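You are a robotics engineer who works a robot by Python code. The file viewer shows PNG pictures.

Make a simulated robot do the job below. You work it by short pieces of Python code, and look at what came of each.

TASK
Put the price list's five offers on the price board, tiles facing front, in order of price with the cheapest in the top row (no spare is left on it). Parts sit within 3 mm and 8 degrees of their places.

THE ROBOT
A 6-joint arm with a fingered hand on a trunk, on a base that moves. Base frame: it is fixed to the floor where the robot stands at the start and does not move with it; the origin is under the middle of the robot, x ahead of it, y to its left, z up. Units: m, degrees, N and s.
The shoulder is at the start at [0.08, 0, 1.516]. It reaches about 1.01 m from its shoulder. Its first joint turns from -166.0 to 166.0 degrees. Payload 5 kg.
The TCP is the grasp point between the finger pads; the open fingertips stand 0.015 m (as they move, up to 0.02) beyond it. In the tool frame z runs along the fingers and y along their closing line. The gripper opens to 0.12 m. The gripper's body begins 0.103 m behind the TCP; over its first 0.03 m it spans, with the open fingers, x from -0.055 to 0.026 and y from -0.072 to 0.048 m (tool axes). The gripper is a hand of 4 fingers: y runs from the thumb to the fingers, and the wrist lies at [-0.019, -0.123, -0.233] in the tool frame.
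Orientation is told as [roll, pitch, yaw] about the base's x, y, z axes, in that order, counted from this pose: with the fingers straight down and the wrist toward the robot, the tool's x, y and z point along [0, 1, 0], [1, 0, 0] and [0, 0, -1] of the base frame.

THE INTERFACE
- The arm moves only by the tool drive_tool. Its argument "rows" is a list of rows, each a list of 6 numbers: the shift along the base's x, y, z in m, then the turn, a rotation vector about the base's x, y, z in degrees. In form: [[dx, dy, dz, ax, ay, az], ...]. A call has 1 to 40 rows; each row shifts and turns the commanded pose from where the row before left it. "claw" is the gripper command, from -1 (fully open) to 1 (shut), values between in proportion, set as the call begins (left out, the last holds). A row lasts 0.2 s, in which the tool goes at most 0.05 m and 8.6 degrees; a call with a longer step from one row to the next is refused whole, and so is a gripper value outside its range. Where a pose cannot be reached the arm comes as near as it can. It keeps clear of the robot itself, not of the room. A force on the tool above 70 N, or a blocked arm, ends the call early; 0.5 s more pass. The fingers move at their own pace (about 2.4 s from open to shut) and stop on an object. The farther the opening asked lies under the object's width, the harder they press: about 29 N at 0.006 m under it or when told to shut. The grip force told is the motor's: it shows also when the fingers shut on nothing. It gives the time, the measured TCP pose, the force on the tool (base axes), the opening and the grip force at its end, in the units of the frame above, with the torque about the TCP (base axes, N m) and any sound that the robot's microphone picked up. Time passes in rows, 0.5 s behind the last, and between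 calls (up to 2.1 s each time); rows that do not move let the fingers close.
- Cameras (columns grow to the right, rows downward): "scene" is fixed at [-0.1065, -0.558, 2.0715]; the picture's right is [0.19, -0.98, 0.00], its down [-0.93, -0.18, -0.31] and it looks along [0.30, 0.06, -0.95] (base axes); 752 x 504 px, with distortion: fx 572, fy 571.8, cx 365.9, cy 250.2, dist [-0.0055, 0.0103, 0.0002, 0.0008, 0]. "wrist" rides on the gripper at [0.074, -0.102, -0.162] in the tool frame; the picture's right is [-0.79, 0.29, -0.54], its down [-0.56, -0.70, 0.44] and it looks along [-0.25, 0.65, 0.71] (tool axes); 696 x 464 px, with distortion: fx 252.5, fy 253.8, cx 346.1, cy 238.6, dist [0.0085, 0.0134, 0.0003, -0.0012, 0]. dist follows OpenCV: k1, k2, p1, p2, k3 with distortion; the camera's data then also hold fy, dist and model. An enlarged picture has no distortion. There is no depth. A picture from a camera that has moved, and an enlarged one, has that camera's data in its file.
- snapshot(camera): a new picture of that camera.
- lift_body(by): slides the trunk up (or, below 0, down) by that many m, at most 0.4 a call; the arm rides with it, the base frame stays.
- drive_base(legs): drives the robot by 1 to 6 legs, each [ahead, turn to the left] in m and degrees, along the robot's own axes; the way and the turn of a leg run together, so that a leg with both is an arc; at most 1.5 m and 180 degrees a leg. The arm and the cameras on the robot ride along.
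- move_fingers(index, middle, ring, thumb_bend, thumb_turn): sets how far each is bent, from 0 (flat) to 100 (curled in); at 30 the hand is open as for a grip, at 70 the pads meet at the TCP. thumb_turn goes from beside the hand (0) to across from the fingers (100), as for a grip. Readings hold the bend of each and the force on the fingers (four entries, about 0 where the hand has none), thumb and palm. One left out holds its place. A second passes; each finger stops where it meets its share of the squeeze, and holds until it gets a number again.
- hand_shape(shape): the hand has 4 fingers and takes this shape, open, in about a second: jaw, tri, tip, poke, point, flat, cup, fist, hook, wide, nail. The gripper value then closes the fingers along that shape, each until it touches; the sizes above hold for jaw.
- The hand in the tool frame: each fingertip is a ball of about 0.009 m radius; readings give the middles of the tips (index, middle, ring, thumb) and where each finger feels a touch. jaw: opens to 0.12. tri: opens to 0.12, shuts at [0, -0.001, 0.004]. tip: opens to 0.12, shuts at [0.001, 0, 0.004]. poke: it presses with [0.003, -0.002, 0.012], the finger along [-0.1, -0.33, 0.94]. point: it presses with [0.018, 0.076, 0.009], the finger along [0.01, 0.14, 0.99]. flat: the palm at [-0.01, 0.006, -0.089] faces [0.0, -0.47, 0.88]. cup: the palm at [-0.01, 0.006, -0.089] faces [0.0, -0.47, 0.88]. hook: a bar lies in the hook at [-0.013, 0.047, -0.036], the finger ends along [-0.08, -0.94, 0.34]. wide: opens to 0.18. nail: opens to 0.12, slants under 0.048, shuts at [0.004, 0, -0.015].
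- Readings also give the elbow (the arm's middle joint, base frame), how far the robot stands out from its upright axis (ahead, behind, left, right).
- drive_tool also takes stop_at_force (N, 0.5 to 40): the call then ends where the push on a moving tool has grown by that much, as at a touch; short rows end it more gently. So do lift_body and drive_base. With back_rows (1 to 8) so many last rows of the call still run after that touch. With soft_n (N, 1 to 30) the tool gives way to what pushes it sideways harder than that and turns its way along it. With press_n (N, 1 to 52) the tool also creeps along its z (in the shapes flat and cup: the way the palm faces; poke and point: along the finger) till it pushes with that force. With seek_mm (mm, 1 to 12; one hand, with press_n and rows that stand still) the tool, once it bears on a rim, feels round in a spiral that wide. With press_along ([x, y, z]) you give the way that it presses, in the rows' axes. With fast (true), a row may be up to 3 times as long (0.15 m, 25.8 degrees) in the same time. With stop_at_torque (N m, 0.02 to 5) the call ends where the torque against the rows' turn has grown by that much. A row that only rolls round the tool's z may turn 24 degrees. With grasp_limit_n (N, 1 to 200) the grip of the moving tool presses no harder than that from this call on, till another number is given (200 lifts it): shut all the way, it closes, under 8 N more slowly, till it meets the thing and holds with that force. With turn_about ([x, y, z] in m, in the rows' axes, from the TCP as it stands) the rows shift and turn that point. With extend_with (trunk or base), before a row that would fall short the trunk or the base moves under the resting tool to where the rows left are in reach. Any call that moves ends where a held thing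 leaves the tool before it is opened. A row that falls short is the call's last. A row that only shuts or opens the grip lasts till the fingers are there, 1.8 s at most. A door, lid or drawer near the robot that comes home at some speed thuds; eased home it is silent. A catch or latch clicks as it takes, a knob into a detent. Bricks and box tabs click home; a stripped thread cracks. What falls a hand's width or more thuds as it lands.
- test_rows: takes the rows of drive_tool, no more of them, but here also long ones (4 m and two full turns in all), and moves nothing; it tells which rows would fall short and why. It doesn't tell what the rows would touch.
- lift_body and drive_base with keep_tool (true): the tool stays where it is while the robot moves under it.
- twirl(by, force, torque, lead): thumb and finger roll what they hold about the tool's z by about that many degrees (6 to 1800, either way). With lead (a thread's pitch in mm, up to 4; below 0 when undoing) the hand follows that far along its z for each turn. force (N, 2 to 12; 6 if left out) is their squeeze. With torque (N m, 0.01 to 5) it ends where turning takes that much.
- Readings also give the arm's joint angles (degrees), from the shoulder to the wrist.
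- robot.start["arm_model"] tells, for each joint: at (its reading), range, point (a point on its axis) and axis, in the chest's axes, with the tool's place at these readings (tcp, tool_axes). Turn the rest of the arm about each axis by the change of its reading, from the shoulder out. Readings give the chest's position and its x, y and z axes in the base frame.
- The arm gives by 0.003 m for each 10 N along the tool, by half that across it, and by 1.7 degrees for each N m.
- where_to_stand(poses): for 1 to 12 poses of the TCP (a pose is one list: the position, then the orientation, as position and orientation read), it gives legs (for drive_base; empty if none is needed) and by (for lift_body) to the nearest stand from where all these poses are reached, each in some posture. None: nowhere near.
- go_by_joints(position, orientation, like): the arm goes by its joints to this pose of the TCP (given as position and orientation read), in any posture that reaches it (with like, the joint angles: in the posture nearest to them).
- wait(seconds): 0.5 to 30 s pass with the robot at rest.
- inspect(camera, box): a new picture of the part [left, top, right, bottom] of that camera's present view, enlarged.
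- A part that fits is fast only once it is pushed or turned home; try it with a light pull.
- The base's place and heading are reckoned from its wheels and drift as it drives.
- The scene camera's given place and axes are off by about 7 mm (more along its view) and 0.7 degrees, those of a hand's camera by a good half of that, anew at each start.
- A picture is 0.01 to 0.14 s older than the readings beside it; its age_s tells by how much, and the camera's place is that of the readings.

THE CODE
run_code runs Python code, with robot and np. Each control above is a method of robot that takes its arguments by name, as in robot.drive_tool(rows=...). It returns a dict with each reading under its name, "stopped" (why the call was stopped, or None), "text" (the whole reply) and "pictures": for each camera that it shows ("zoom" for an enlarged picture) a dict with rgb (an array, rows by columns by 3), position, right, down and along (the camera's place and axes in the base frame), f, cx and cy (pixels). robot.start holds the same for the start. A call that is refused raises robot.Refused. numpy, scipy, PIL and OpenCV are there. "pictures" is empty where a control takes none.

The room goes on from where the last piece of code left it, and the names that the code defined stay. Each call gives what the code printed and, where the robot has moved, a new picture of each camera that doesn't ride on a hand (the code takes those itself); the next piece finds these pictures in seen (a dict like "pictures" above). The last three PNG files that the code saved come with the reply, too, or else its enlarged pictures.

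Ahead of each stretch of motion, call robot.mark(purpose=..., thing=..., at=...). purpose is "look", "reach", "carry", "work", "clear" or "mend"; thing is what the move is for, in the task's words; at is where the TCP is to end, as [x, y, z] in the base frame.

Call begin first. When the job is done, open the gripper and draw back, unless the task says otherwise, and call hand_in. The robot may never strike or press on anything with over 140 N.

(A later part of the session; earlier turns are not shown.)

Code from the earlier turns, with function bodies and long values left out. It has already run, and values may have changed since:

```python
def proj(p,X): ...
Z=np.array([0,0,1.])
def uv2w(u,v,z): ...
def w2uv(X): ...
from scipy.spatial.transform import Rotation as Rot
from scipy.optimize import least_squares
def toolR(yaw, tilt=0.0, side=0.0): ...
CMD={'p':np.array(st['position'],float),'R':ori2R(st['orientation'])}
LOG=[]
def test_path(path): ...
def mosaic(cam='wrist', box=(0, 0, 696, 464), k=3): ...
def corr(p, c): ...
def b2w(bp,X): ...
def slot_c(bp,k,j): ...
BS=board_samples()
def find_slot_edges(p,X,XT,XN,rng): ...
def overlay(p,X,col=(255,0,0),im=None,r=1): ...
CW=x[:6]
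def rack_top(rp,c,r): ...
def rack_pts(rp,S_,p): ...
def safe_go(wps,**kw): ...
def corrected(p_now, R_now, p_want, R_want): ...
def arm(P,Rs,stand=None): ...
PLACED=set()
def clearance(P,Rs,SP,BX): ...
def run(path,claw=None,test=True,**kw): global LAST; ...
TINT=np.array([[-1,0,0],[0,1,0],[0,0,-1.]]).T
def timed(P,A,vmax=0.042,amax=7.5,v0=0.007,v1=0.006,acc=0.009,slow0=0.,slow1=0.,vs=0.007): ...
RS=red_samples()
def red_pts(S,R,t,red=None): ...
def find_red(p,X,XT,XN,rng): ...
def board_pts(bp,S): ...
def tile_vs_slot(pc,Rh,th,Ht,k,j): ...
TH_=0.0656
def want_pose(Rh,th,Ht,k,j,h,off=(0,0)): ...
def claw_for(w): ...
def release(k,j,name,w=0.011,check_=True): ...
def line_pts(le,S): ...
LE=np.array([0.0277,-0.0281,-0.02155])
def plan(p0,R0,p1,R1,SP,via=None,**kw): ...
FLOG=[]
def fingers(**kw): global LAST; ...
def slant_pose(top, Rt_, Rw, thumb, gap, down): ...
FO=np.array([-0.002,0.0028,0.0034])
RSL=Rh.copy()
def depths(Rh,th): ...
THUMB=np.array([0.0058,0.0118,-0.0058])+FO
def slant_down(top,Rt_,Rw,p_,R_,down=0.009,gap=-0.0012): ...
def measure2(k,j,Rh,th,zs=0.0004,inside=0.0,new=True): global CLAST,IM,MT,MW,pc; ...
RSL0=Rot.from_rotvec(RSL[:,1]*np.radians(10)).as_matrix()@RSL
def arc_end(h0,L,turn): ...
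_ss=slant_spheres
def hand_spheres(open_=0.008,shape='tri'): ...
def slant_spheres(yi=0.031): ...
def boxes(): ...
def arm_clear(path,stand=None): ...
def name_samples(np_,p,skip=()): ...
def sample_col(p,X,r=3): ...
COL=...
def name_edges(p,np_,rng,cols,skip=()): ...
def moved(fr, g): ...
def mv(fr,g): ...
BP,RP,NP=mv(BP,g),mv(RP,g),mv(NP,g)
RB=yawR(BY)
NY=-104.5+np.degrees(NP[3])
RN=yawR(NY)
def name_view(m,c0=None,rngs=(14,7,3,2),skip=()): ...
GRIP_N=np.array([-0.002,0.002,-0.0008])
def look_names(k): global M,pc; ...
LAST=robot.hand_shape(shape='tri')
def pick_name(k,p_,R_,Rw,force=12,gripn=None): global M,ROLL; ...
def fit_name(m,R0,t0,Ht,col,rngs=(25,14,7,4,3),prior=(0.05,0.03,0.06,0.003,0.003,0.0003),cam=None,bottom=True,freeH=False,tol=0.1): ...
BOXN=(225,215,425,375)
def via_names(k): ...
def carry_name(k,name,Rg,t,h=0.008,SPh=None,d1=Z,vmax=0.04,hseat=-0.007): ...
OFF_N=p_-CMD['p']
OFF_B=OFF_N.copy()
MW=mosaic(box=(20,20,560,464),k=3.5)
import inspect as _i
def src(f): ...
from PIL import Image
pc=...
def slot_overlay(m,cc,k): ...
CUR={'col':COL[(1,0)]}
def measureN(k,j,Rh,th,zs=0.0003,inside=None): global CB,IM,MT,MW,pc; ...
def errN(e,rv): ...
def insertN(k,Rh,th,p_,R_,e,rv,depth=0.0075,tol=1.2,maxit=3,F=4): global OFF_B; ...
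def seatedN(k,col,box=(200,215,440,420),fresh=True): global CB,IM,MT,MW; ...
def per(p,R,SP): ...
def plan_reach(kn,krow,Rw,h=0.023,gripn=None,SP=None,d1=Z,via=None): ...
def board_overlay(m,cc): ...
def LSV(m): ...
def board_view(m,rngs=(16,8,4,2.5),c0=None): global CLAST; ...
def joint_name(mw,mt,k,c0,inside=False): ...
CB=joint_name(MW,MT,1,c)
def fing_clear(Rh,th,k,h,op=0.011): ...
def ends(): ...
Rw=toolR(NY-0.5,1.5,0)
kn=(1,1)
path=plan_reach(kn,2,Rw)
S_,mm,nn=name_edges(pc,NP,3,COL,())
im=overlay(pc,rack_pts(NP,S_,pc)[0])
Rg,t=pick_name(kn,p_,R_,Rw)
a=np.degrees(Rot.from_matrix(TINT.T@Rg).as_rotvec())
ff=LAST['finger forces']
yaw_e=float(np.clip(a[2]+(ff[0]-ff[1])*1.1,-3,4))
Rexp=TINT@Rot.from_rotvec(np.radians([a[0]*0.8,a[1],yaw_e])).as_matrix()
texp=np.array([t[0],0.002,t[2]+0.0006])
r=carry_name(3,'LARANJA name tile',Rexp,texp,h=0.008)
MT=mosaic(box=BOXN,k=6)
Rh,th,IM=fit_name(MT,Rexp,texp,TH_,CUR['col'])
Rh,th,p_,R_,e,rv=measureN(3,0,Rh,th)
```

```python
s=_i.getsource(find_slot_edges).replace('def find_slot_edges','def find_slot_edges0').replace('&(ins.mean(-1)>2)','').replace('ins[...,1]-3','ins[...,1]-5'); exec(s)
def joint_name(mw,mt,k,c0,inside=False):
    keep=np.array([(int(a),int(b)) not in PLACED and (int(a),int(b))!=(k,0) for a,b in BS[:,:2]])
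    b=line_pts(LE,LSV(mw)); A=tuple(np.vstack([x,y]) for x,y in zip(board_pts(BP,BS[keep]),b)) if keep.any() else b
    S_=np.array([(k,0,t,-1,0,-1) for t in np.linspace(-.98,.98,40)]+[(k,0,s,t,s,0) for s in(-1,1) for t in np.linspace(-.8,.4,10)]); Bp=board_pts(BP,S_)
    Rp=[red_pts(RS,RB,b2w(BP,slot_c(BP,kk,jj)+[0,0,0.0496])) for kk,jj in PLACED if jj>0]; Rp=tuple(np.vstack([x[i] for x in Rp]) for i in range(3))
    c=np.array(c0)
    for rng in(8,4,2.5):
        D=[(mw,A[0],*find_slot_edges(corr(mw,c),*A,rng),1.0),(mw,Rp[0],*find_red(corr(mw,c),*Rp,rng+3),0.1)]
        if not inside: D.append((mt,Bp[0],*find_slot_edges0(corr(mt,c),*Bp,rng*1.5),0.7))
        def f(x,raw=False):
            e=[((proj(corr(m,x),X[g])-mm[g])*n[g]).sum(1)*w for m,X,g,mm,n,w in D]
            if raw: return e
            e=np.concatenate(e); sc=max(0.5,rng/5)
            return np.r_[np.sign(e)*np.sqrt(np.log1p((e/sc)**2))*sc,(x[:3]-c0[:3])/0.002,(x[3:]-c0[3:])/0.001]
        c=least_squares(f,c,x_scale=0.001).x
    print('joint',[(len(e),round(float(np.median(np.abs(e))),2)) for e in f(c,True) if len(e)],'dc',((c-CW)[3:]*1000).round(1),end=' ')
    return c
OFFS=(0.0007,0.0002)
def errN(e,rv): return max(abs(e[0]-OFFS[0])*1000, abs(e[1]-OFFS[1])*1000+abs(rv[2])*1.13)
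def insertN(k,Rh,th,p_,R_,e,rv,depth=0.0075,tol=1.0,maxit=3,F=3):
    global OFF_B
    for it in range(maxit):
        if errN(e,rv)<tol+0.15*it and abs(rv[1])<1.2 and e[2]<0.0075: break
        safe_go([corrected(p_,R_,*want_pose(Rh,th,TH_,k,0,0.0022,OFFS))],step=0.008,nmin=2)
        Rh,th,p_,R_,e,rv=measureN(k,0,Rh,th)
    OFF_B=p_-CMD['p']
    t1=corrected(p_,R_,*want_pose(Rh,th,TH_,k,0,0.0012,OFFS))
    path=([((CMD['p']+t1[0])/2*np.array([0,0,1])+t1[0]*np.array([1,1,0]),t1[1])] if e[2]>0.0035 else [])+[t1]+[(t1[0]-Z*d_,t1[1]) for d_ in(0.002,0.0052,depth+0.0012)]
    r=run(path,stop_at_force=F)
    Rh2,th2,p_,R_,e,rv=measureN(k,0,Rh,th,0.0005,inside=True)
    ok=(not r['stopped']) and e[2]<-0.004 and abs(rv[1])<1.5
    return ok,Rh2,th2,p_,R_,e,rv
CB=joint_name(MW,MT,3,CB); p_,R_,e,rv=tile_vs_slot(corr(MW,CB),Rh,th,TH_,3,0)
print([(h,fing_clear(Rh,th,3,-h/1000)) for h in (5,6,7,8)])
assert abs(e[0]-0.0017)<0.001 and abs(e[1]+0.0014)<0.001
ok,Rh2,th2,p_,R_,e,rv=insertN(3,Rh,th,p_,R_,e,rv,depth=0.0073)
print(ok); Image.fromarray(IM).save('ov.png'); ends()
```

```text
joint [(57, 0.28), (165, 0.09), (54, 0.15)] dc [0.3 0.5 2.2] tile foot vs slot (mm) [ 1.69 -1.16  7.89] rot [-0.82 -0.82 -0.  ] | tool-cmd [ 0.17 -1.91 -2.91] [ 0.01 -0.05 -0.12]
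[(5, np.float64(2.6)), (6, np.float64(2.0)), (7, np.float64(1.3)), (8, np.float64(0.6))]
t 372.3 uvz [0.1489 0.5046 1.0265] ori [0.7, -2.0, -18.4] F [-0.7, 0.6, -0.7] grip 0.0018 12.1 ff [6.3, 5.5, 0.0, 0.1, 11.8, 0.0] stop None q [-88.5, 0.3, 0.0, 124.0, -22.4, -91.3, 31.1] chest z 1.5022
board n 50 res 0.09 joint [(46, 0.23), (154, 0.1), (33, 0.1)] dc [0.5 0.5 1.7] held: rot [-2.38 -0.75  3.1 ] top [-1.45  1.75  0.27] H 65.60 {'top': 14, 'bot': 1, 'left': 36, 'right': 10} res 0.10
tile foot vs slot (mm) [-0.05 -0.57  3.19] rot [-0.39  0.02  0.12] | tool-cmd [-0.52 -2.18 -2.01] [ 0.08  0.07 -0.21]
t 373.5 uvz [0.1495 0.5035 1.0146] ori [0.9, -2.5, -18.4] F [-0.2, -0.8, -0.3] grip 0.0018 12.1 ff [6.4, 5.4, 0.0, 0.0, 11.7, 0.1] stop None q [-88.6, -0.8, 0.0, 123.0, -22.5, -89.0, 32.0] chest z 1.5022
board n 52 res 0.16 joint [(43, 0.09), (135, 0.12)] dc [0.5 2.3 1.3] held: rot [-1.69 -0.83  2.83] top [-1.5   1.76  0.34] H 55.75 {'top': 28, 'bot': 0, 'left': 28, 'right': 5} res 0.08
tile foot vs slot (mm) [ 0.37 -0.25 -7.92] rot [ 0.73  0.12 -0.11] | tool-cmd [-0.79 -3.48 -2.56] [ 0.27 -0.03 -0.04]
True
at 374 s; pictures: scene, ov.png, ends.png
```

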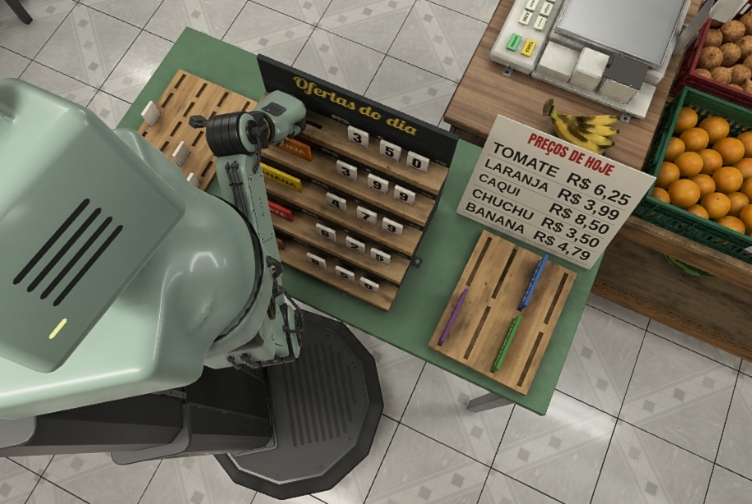

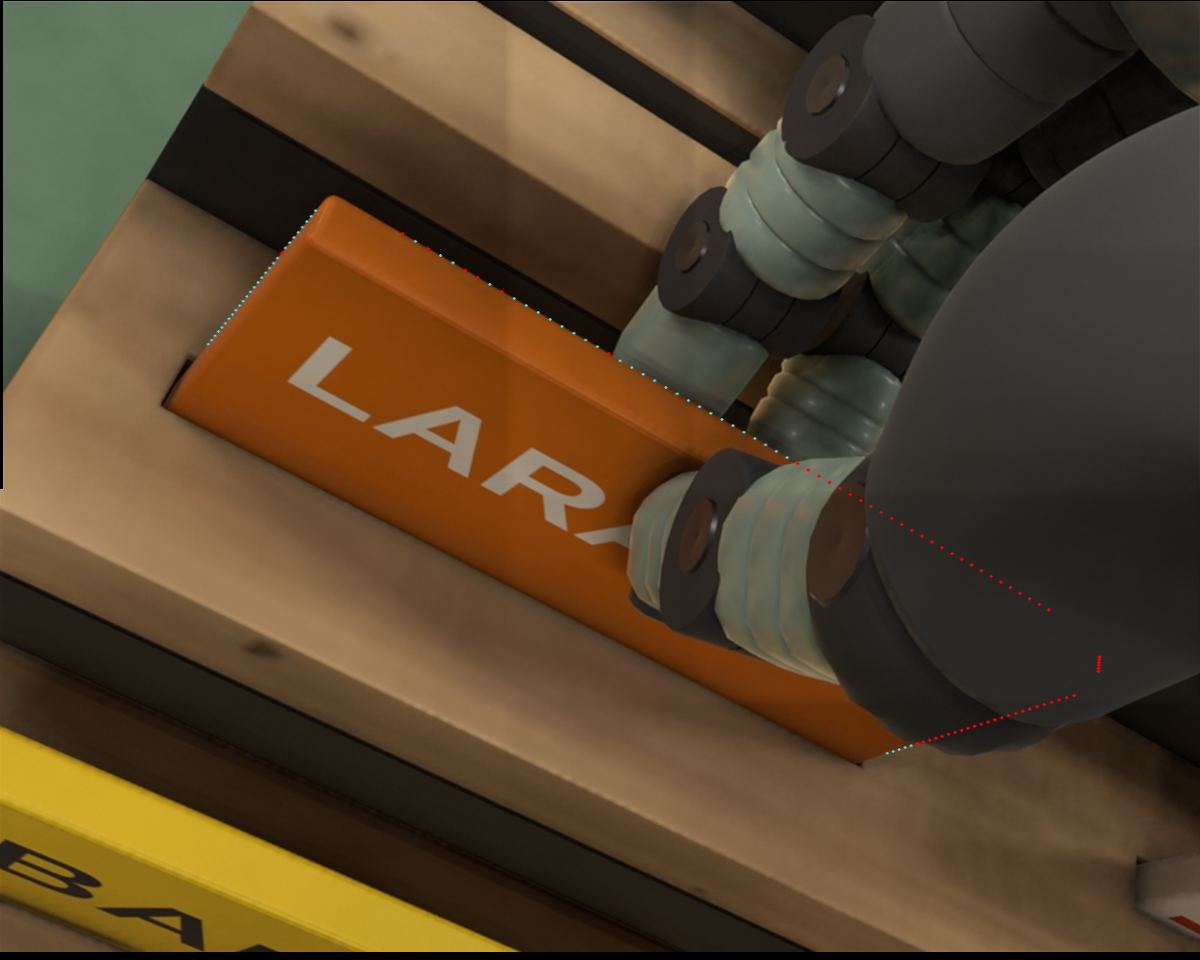

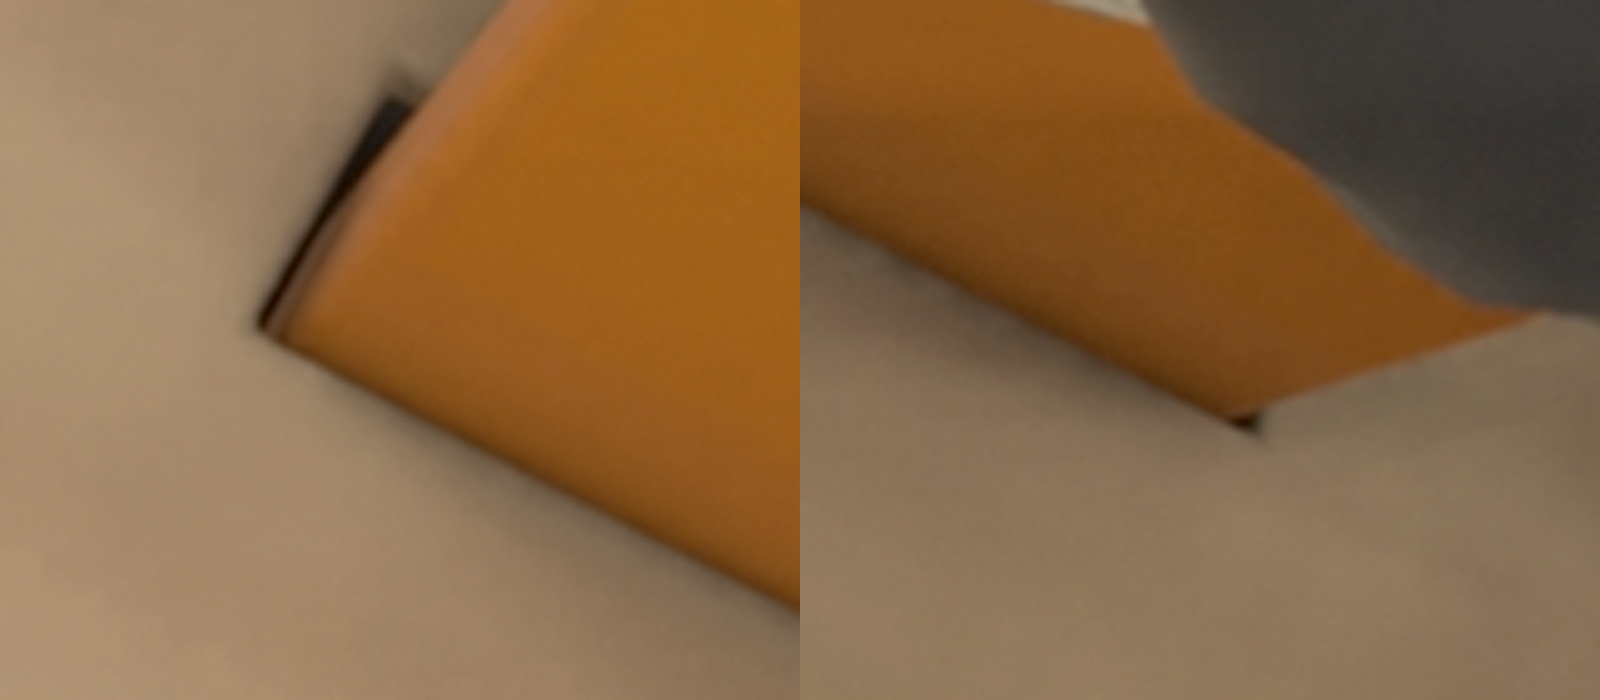

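```python
release(3,0,'LARANJA name tile',check_=False)
d,rv=seatedN(3,COL[(1,1)]); Image.fromarray(IM).save('ov.png')
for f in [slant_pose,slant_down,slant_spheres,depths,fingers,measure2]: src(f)
print(np.degrees(Rot.from_matrix(TINT.T@RSL0).as_rotvec()),np.degrees(Rot.from_matrix(TINT.T@RSL).as_rotvec()),THUMB,FO)
```

```text
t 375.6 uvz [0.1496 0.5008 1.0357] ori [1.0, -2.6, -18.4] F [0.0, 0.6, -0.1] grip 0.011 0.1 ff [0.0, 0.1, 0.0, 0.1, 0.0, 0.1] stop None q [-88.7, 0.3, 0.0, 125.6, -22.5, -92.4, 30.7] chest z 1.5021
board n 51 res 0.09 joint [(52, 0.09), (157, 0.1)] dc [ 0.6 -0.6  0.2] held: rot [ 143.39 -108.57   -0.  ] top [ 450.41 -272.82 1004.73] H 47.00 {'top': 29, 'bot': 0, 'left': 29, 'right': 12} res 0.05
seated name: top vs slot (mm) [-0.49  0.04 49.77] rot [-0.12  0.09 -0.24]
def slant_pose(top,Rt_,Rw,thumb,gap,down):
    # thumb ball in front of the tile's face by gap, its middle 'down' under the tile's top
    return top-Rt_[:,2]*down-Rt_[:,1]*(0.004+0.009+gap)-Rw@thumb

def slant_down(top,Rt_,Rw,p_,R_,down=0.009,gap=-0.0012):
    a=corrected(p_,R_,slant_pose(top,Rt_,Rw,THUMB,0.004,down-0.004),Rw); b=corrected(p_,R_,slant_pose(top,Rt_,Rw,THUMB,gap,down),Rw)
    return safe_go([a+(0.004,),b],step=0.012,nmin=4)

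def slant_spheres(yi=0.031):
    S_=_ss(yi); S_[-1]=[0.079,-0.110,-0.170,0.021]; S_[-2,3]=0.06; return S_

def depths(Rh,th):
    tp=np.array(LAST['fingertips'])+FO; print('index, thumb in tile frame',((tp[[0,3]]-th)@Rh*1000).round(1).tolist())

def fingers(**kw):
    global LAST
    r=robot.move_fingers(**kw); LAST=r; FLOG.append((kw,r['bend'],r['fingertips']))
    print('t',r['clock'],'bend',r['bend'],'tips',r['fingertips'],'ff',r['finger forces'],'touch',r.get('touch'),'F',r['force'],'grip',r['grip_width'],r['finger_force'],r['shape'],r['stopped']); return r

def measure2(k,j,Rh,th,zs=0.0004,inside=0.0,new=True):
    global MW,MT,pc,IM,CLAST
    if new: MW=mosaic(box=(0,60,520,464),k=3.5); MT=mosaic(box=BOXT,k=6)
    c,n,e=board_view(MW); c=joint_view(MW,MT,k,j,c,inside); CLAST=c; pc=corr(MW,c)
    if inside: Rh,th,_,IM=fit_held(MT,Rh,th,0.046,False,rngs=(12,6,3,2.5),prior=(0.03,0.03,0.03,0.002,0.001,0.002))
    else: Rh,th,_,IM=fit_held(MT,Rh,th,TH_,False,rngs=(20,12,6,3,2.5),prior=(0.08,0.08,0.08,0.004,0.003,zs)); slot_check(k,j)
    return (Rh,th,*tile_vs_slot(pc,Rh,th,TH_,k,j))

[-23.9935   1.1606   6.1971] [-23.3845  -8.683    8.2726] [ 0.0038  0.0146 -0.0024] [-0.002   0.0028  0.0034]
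at 376 s; pictures: scene, ov.png
```

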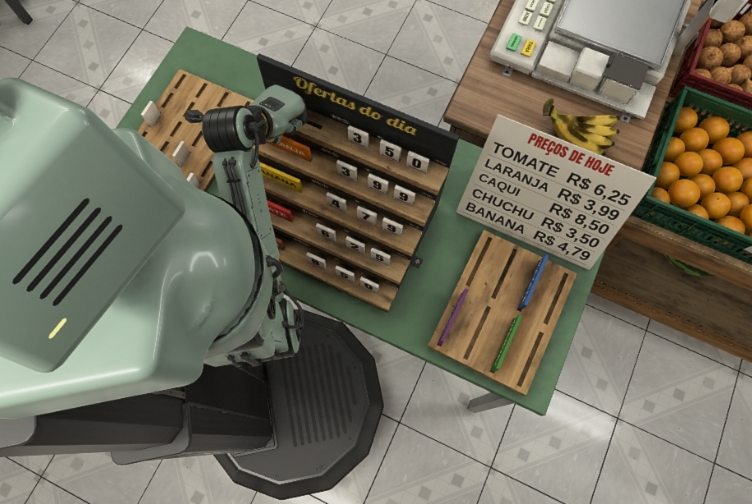

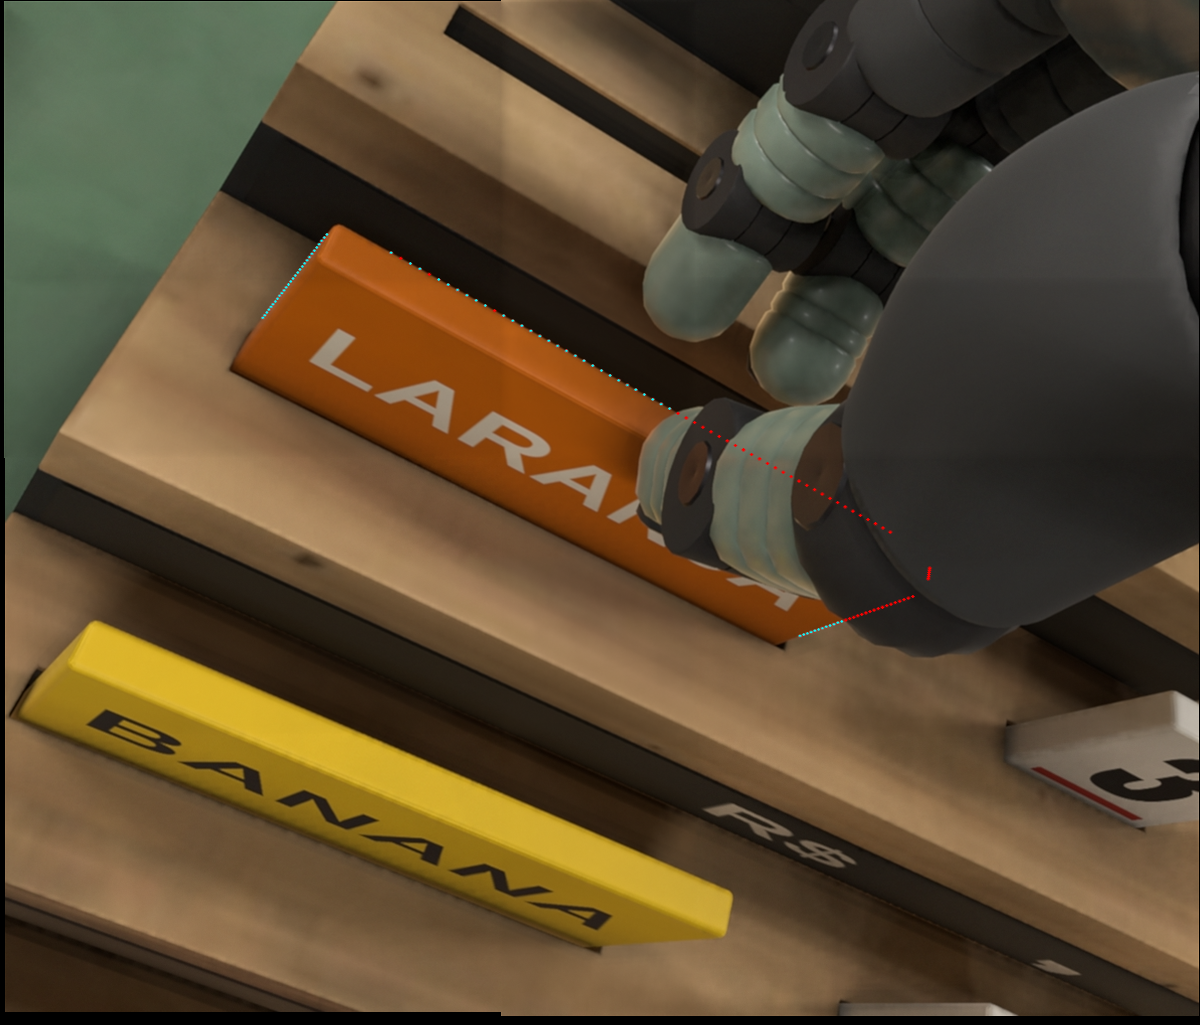

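```python
for x in FLOG: print(x[0],x[1],np.round(np.array(x[2])[[0,1,3]]*1000,1).tolist())
print()
for l in LOG:
    if l.get('bend') and l['bend'][1]>78: print(l['clock'],l['bend'],l['finger forces'],np.round(np.array(l['fingertips'])[[0,3]]*1000,1).tolist(),l['finger_force'],l['grip_width'],l['shape'],l.get('touch'))
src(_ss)
```

```text
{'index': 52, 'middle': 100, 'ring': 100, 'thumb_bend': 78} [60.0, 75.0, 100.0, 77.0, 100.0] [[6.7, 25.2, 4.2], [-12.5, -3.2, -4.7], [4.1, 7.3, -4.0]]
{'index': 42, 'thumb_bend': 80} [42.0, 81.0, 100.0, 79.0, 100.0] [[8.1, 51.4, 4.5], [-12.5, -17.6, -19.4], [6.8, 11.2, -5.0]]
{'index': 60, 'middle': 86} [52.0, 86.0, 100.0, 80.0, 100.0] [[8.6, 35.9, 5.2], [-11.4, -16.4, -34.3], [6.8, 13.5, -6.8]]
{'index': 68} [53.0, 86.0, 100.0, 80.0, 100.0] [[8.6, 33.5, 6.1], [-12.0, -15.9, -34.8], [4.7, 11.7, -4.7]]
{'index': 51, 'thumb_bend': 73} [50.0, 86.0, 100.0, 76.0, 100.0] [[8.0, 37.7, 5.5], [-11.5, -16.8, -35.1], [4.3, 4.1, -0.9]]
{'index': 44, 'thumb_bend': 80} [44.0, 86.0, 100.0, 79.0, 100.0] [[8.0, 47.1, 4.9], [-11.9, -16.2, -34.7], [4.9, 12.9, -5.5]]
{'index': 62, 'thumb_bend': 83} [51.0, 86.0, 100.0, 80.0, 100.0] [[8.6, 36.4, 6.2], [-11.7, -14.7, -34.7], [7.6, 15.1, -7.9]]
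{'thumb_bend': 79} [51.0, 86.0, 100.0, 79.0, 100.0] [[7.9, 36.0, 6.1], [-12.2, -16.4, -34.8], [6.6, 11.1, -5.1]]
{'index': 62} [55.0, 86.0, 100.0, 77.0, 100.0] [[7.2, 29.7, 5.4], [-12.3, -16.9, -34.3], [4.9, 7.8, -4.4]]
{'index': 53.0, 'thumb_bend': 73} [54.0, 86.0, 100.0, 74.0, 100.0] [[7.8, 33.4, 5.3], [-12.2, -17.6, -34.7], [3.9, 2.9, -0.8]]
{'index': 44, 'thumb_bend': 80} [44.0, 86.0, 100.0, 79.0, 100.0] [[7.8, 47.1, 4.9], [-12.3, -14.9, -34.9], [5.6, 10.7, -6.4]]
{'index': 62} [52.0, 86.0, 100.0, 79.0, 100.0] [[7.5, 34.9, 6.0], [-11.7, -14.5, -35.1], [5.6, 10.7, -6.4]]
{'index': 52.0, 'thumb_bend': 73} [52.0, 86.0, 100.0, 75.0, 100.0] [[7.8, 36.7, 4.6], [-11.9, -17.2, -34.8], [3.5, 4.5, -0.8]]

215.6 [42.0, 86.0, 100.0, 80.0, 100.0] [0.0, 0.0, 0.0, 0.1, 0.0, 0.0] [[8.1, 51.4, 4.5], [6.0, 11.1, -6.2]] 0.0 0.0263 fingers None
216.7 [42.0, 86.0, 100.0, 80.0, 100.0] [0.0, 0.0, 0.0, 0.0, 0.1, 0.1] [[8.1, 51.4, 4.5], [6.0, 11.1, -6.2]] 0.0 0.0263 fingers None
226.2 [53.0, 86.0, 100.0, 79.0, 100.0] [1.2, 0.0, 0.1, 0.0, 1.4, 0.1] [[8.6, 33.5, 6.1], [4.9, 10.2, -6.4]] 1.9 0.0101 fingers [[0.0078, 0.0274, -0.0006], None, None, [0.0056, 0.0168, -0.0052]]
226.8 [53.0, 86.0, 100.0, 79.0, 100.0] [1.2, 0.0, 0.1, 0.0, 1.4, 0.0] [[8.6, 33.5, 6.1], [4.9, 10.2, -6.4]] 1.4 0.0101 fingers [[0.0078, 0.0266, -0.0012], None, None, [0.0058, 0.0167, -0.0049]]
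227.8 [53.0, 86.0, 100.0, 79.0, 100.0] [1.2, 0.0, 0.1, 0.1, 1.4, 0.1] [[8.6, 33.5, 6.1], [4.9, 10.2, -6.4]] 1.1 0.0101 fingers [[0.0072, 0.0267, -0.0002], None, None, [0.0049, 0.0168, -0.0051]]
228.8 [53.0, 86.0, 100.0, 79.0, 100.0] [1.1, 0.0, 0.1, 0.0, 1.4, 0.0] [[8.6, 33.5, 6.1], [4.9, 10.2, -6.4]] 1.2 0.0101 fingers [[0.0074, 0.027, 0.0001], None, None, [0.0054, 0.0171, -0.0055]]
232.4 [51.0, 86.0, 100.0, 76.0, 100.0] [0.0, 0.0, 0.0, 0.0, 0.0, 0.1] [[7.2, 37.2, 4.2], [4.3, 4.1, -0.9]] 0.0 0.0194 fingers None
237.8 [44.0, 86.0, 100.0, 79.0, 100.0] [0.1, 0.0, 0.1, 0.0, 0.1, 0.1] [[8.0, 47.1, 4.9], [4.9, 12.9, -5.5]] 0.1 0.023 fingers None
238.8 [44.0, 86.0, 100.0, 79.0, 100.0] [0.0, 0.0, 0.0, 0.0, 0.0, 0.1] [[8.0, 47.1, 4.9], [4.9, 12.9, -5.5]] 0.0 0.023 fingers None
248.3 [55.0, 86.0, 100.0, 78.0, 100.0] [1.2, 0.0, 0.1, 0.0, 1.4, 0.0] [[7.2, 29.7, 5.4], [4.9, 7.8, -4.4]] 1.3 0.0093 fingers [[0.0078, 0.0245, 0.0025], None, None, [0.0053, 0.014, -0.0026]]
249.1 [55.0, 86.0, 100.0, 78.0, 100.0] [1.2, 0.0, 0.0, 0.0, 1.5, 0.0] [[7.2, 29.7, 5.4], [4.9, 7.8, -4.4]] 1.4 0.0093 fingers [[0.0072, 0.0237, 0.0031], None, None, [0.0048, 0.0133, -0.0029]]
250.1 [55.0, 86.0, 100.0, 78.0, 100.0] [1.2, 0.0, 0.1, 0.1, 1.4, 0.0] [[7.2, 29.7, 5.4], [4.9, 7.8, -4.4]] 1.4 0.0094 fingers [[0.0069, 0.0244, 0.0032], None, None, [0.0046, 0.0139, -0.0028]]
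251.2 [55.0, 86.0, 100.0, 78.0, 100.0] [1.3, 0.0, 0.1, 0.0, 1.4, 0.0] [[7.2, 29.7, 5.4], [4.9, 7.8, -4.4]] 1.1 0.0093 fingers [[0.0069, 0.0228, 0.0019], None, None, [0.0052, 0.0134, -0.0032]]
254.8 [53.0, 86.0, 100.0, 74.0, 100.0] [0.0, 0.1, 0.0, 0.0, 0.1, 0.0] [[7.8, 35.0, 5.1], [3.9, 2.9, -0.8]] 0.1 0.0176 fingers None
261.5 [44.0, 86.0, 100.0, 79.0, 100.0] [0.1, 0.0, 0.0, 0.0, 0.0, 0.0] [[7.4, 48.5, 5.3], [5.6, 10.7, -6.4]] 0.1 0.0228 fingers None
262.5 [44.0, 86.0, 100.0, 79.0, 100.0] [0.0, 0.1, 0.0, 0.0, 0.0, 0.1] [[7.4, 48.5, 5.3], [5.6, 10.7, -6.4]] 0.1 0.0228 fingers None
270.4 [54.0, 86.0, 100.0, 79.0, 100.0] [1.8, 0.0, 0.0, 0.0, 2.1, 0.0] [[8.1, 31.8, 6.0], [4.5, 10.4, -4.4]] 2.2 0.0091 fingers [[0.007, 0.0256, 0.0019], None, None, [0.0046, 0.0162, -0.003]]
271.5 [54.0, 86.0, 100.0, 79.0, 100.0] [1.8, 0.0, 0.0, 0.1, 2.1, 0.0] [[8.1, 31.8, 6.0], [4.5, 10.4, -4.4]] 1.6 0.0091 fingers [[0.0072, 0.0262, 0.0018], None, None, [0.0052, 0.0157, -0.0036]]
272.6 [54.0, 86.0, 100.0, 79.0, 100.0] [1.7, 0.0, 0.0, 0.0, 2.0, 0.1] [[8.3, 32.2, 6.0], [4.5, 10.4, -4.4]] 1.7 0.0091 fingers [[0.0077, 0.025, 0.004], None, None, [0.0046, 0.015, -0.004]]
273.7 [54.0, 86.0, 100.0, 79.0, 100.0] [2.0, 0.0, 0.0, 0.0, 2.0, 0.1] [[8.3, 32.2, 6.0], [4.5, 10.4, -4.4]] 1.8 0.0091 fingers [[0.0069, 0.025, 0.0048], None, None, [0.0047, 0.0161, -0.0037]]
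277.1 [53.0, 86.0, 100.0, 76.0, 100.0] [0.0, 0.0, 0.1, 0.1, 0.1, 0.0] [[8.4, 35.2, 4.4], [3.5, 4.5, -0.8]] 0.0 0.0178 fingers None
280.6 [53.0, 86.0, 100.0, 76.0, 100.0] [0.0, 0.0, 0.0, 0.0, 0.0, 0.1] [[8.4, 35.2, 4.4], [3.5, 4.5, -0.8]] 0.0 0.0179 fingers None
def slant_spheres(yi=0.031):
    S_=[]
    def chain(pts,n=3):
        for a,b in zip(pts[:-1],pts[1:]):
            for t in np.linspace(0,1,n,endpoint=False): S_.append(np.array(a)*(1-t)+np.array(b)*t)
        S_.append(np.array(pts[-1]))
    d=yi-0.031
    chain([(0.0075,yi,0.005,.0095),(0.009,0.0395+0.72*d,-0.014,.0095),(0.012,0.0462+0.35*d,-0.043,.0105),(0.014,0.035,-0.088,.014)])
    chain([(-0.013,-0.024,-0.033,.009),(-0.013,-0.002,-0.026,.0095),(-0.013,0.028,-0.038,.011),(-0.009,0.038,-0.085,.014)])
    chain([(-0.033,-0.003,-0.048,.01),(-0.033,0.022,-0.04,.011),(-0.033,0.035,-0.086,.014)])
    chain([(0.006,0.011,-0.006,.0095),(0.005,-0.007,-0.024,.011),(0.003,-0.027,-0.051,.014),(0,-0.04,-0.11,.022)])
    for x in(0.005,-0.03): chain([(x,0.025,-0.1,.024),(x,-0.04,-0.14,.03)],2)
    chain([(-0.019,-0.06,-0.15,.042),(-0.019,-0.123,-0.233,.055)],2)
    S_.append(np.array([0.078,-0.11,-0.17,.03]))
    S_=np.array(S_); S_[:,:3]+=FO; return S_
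at 376 s; pictures: none, as the robot has not moved
```

```python
kn=(2,0); top=rack_top(NP,*kn); print(w2uv(top))
Rw=RN@RSL0.T
SPs=np.vstack([slant_spheres(0.049)[:-1],hand_spheres(0.02)[:37],slant_spheres(0.049)[-1:]])
ph=slant_pose(top,RN,Rw,THUMB,0.005,-0.014)-OFF_N
Pd,Ad,bad=plan(CMD['p'],CMD['R'],ph,Rw,SPs,via=np.array([uv2w(0.36,0.43,1.07),uv2w(0.6,0.36,1.0)]),margin=0.02)
path=timed(Pd,Ad,slow1=0.006,vmax=0.045)
P_=np.array([p for p,R in path]); Rs=np.array([R for p,R in path]); n1=len(slant_spheres())-1
cl=clearance(P_,Rs,SPs,boxes()); print('bad',bad,'arm',arm_clear(path))
for i in range(len(path)): print(i,w2uv(P_[i]).round(3),'slant %.0f tri %.0f cam %.0f'%(cl[i,:n1].min()*1000,cl[i,n1:-1].min()*1000,cl[i,-1]*1000))
print(test_path(path)['text'][:400])
# top-row pose
pg=slant_pose(top,RN,Rw,THUMB,0.0,0.012); tg=Rw.T@(top-pg); print('top in tool',tg)
for h in (0.01,0.002,-0.0135):
    p,R=want_pose(RSL0,tg,TH_,4,0,h); a=arm(p[None],R[None]); c_=clearance(p[None],R[None],slant_spheres(0.033),boxes())[0]
    print(h,w2uv(p).round(3),{k:np.round(v,2).tolist() for k,v in a.items() if k in('J1','J2','J4','J6','D')},'clear',(np.sort(c_)[:6]*1000).round(1),np.argsort(c_)[:6],'cam',c_[-1].round(3),'arm',arm_clear([(p,R)]))
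```

```text
[0.7575 0.3371 0.8483]
plan: len 0.66 worst short 0.0001 J2min -13 J6max 98.7 J1 -89..-22 Dmax 0.573 zmax 1.046
bad 5.42191969737614e-05 arm 0.09515258636501665
0 [0.153 0.503 1.038] slant 17 tri 16 cam 193
1 [0.162 0.5   1.04 ] slant 20 tri 19 cam 193
2 [0.18  0.495 1.043] slant 24 tri 20 cam 194
3 [0.21  0.486 1.045] slant 27 tri 22 cam 194
4 [0.25  0.477 1.046] slant 21 tri 26 cam 191
5 [0.29  0.468 1.046] slant 26 tri 25 cam 185
6 [0.329 0.461 1.045] slant 27 tri 27 cam 175
7 [0.366 0.455 1.041] slant 24 tri 26 cam 161
8 [0.403 0.449 1.035] slant 21 tri 26 cam 146
9 [0.439 0.443 1.027] slant 29 tri 27 cam 128
10 [0.476 0.436 1.015] slant 50 tri 39 cam 111
11 [0.515 0.426 0.999] slant 59 tri 48 cam 92
12 [0.554 0.415 0.981] slant 72 tri 63 cam 74
13 [0.591 0.402 0.961] slant 85 tri 79 cam 62
14 [0.627 0.387 0.94 ] slant 89 tri 72 cam 41
15 [0.662 0.37  0.92 ] slant 78 tri 51 cam 45
16 [0.691 0.355 0.902] slant 56 tri 49 cam 53
17 [0.711 0.344 0.885] slant 40 tri 33 cam 55
18 [0.723 0.337 0.871] slant 26 tri 16 cam 59
19 [0.727 0.335 0.861] slant 15 tri 5 cam 61
20 [0.728 0.335 0.855] slant 10 tri -1 cam 61
every row is in reach
fingertips at the last pose, as now bent (base frame): [[0.146, -0.806, 0.857], [0.124, -0.798, 0.857], [0.124, -0.743, 0.913], [0.146, -0.776, 0.847]]
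top in tool [ 0.0052  0.0313 -0.0081]
0.01 [0.155 0.535 1.06 ] {'J1': [-95.57], 'J2': [-5.46], 'J4': [124.25], 'J6': [74.02], 'D': [0.42]} clear [ 7.7  7.8  7.9  8.   9.7 11.3] [0 1 2 3 4 5] cam 0.186 arm 0.2324912061886828
0.002 [0.155 0.535 1.052] {'J1': [-95.57], 'J2': [-5.91], 'J4': [123.25], 'J6': [72.96], 'D': [0.43]} clear [ 7.7  7.8  7.9  8.   9.7 11.3] [0 1 2 3 4 5] cam 0.18 arm 0.22813852399315926
-0.0135 [0.155 0.535 1.037] {'J1': [-95.57], 'J2': [-6.68], 'J4': [121.25], 'J6': [70.95], 'D': [0.44]} clear [ 7.7  7.8  7.9  8.   9.7 11.3] [0 1 2 3 4 5] cam 0.168 arm 0.21944656317600686
at 376 s; pictures: scene
```

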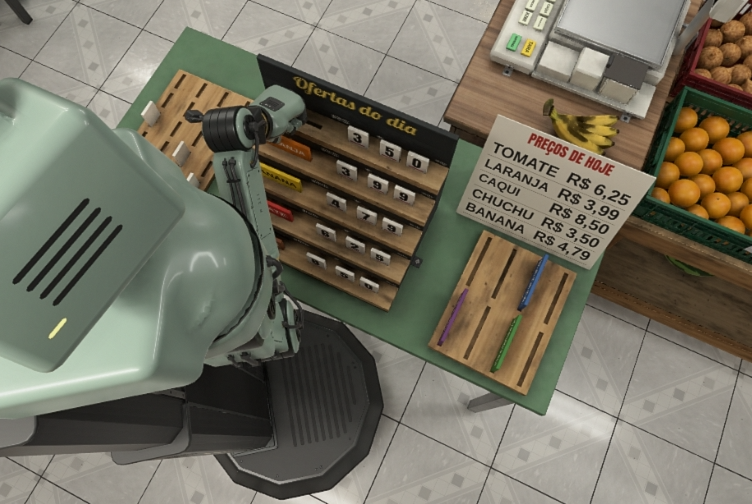

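```python
robot.mark(purpose='reach',thing='CHUCHU name tile',at=[float(x) for x in pg])
r=fingers(index=44,middle=87,ring=100,thumb_bend=80)
r=run(path); print(r['bend'],r['fingertips'],r['finger forces'])
p_,R_,n,e=look_names(kn)
S_,mm,nn=name_edges(pc,NP,3,COL,()); im=overlay(pc,rack_pts(NP,S_,pc)[0])
Image.fromarray(im).resize((1250,1010)).save('mw.png')
depths(R_.T@RN,R_.T@(top-p_))
```

```text
t 376.8 bend [57.0, 75.0, 100.0, 79.0, 100.0] tips [[0.0073, 0.0265, 0.0051], [-0.0131, -0.0056, -0.0054], [-0.0328, -0.0111, -0.0738], [0.0051, 0.0123, -0.0073]] ff [0.1, 0.0, 0.1, 0.0, 0.0, 0.0] touch None F [-0.7, -0.1, 0.2] grip 0.0044 0.0 fingers None
t 381.4 uvz [0.7275 0.3321 0.8582] ori [0.1, -24.1, -113.5] F [1.1, 0.7, 1.1] grip 0.0222 0.0 ff [0.0, 0.0, 0.0, 0.1, 0.0, 0.1] stop None q [-22.0, -9.6, 0.0, 93.5, -61.1, -66.5, 83.9] chest z 1.5022
[44.0, 82.0, 100.0, 80.0, 100.0] [[0.0068, 0.0484, 0.0049], [-0.0127, -0.0155, -0.0217], [-0.0328, -0.0111, -0.0738], [0.0059, 0.0123, -0.0054]] [0.0, 0.0, 0.0, 0.1, 0.0, 0.1]
names n 53 res 0.06 dc [-0.8  1.5 -2.5] tile top in tool [ 7.89 25.8  18.74] tool-cmd [-2.41 -0.42 -0.06] [-0.02  0.04  0.15]
index, thumb in tile frame [[5.1, 18.5, 19.9], [2.1, -18.6, 14.6]]
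at 381 s; pictures: scene, mw.png
```

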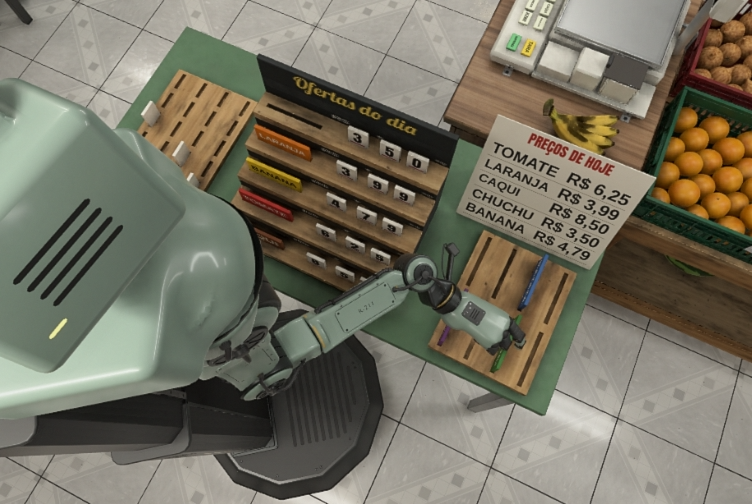

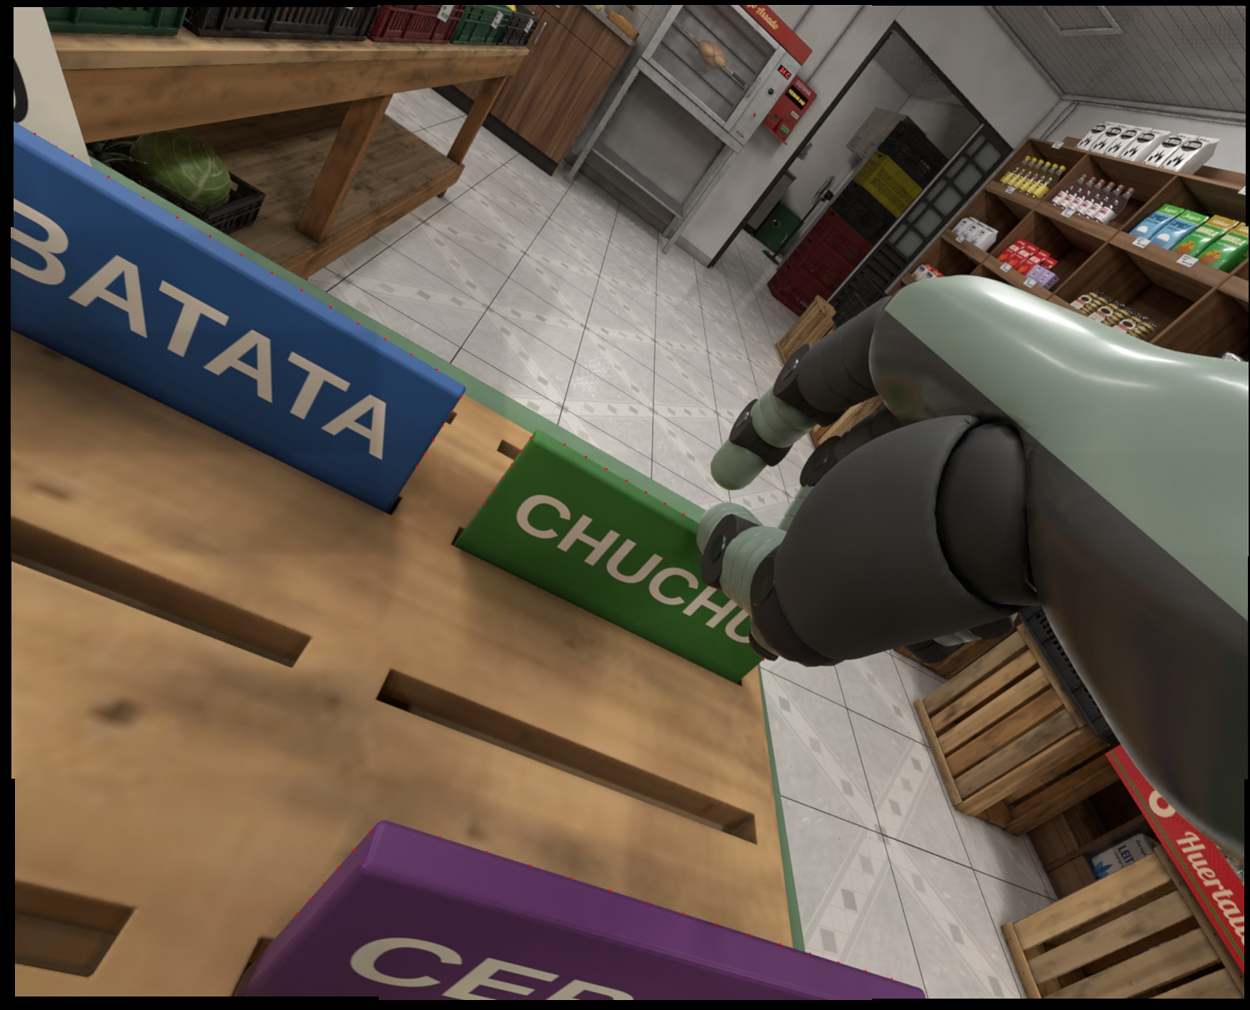

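```python
r=fingers(middle=100)
M=mosaic(box=(200,180,480,400),k=4.5); Image.fromarray(M['rgb']).save('mw.png')
```

```text
t 382.7 bend [44.0, 84.0, 100.0, 79.0, 100.0] tips [[0.0068, 0.0484, 0.0049], [-0.0132, -0.0213, -0.0281], [-0.0328, -0.0111, -0.0738], [0.0067, 0.0112, -0.0063]] ff [0.0, 0.1, 0.0, 0.0, 0.0, 0.0] touch None F [-0.3, -0.4, -0.6] grip 0.0237 0.1 fingers None
at 383 s; pictures: scene, mw.png
```

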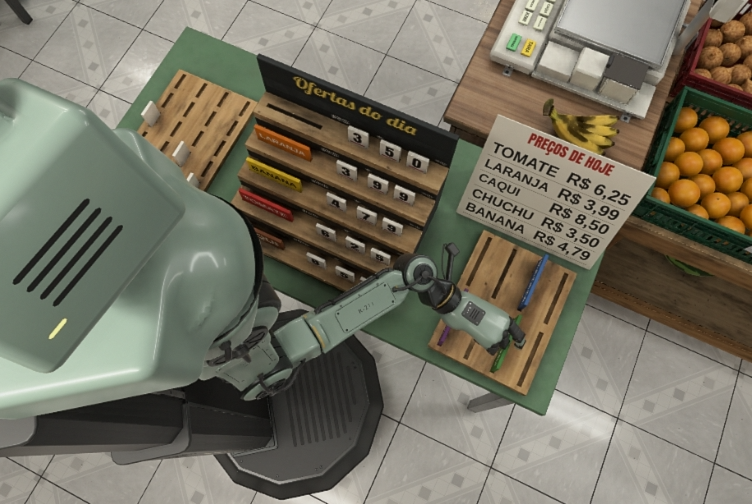

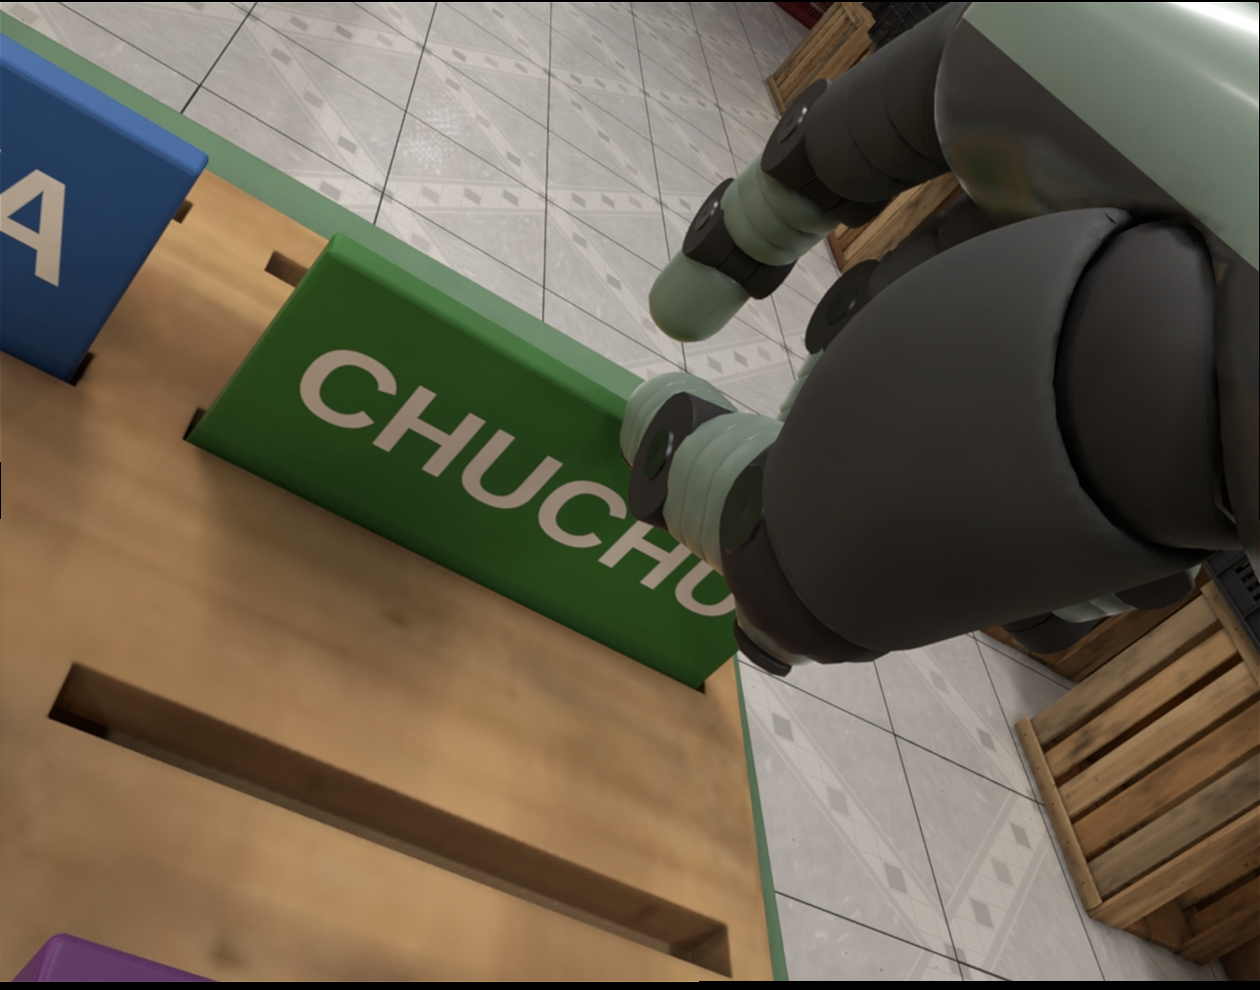

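```python
r=slant_down(top-RN[:,0]*0.0008,RN,Rw,p_,R_,down=0.012,gap=-0.001)
print(r['bend'],r['fingertips'],r['finger forces'])
p_,R_,n,e=look_names(kn); depths(R_.T@RN,R_.T@(top-p_))
M2=mosaic(box=(200,180,480,400),k=4.5); Image.fromarray(M2['rgb']).save('mw.png')
```

```text
t 384.2 uvz [0.7345 0.3355 0.8301] ori [0.1, -24.0, -113.9] F [0.6, 0.2, -0.6] grip 0.0237 0.0 ff [0.0, 0.0, 0.1, 0.0, 0.0, 0.0] stop None q [-21.3, -7.4, 0.0, 86.7, -62.9, -64.2, 88.3] chest z 1.5022
[44.0, 86.0, 100.0, 79.0, 100.0] [[0.0068, 0.0484, 0.0049], [-0.0131, -0.0212, -0.0338], [-0.0328, -0.0111, -0.0738], [0.0067, 0.0112, -0.0063]] [0.0, 0.0, 0.1, 0.0, 0.0, 0.0]
names n 57 res 0.11 dc [-0.8  0.7 -2.3] tile top in tool [ 3.84 30.8  -9.57] tool-cmd [-2.19  0.22 -1.21] [-0.04 -0.02 -0.17]
index, thumb in tile frame [[2.0, 25.9, -8.0], [-2.3, -12.4, -12.9]]
at 384 s; pictures: scene, mw.png
```

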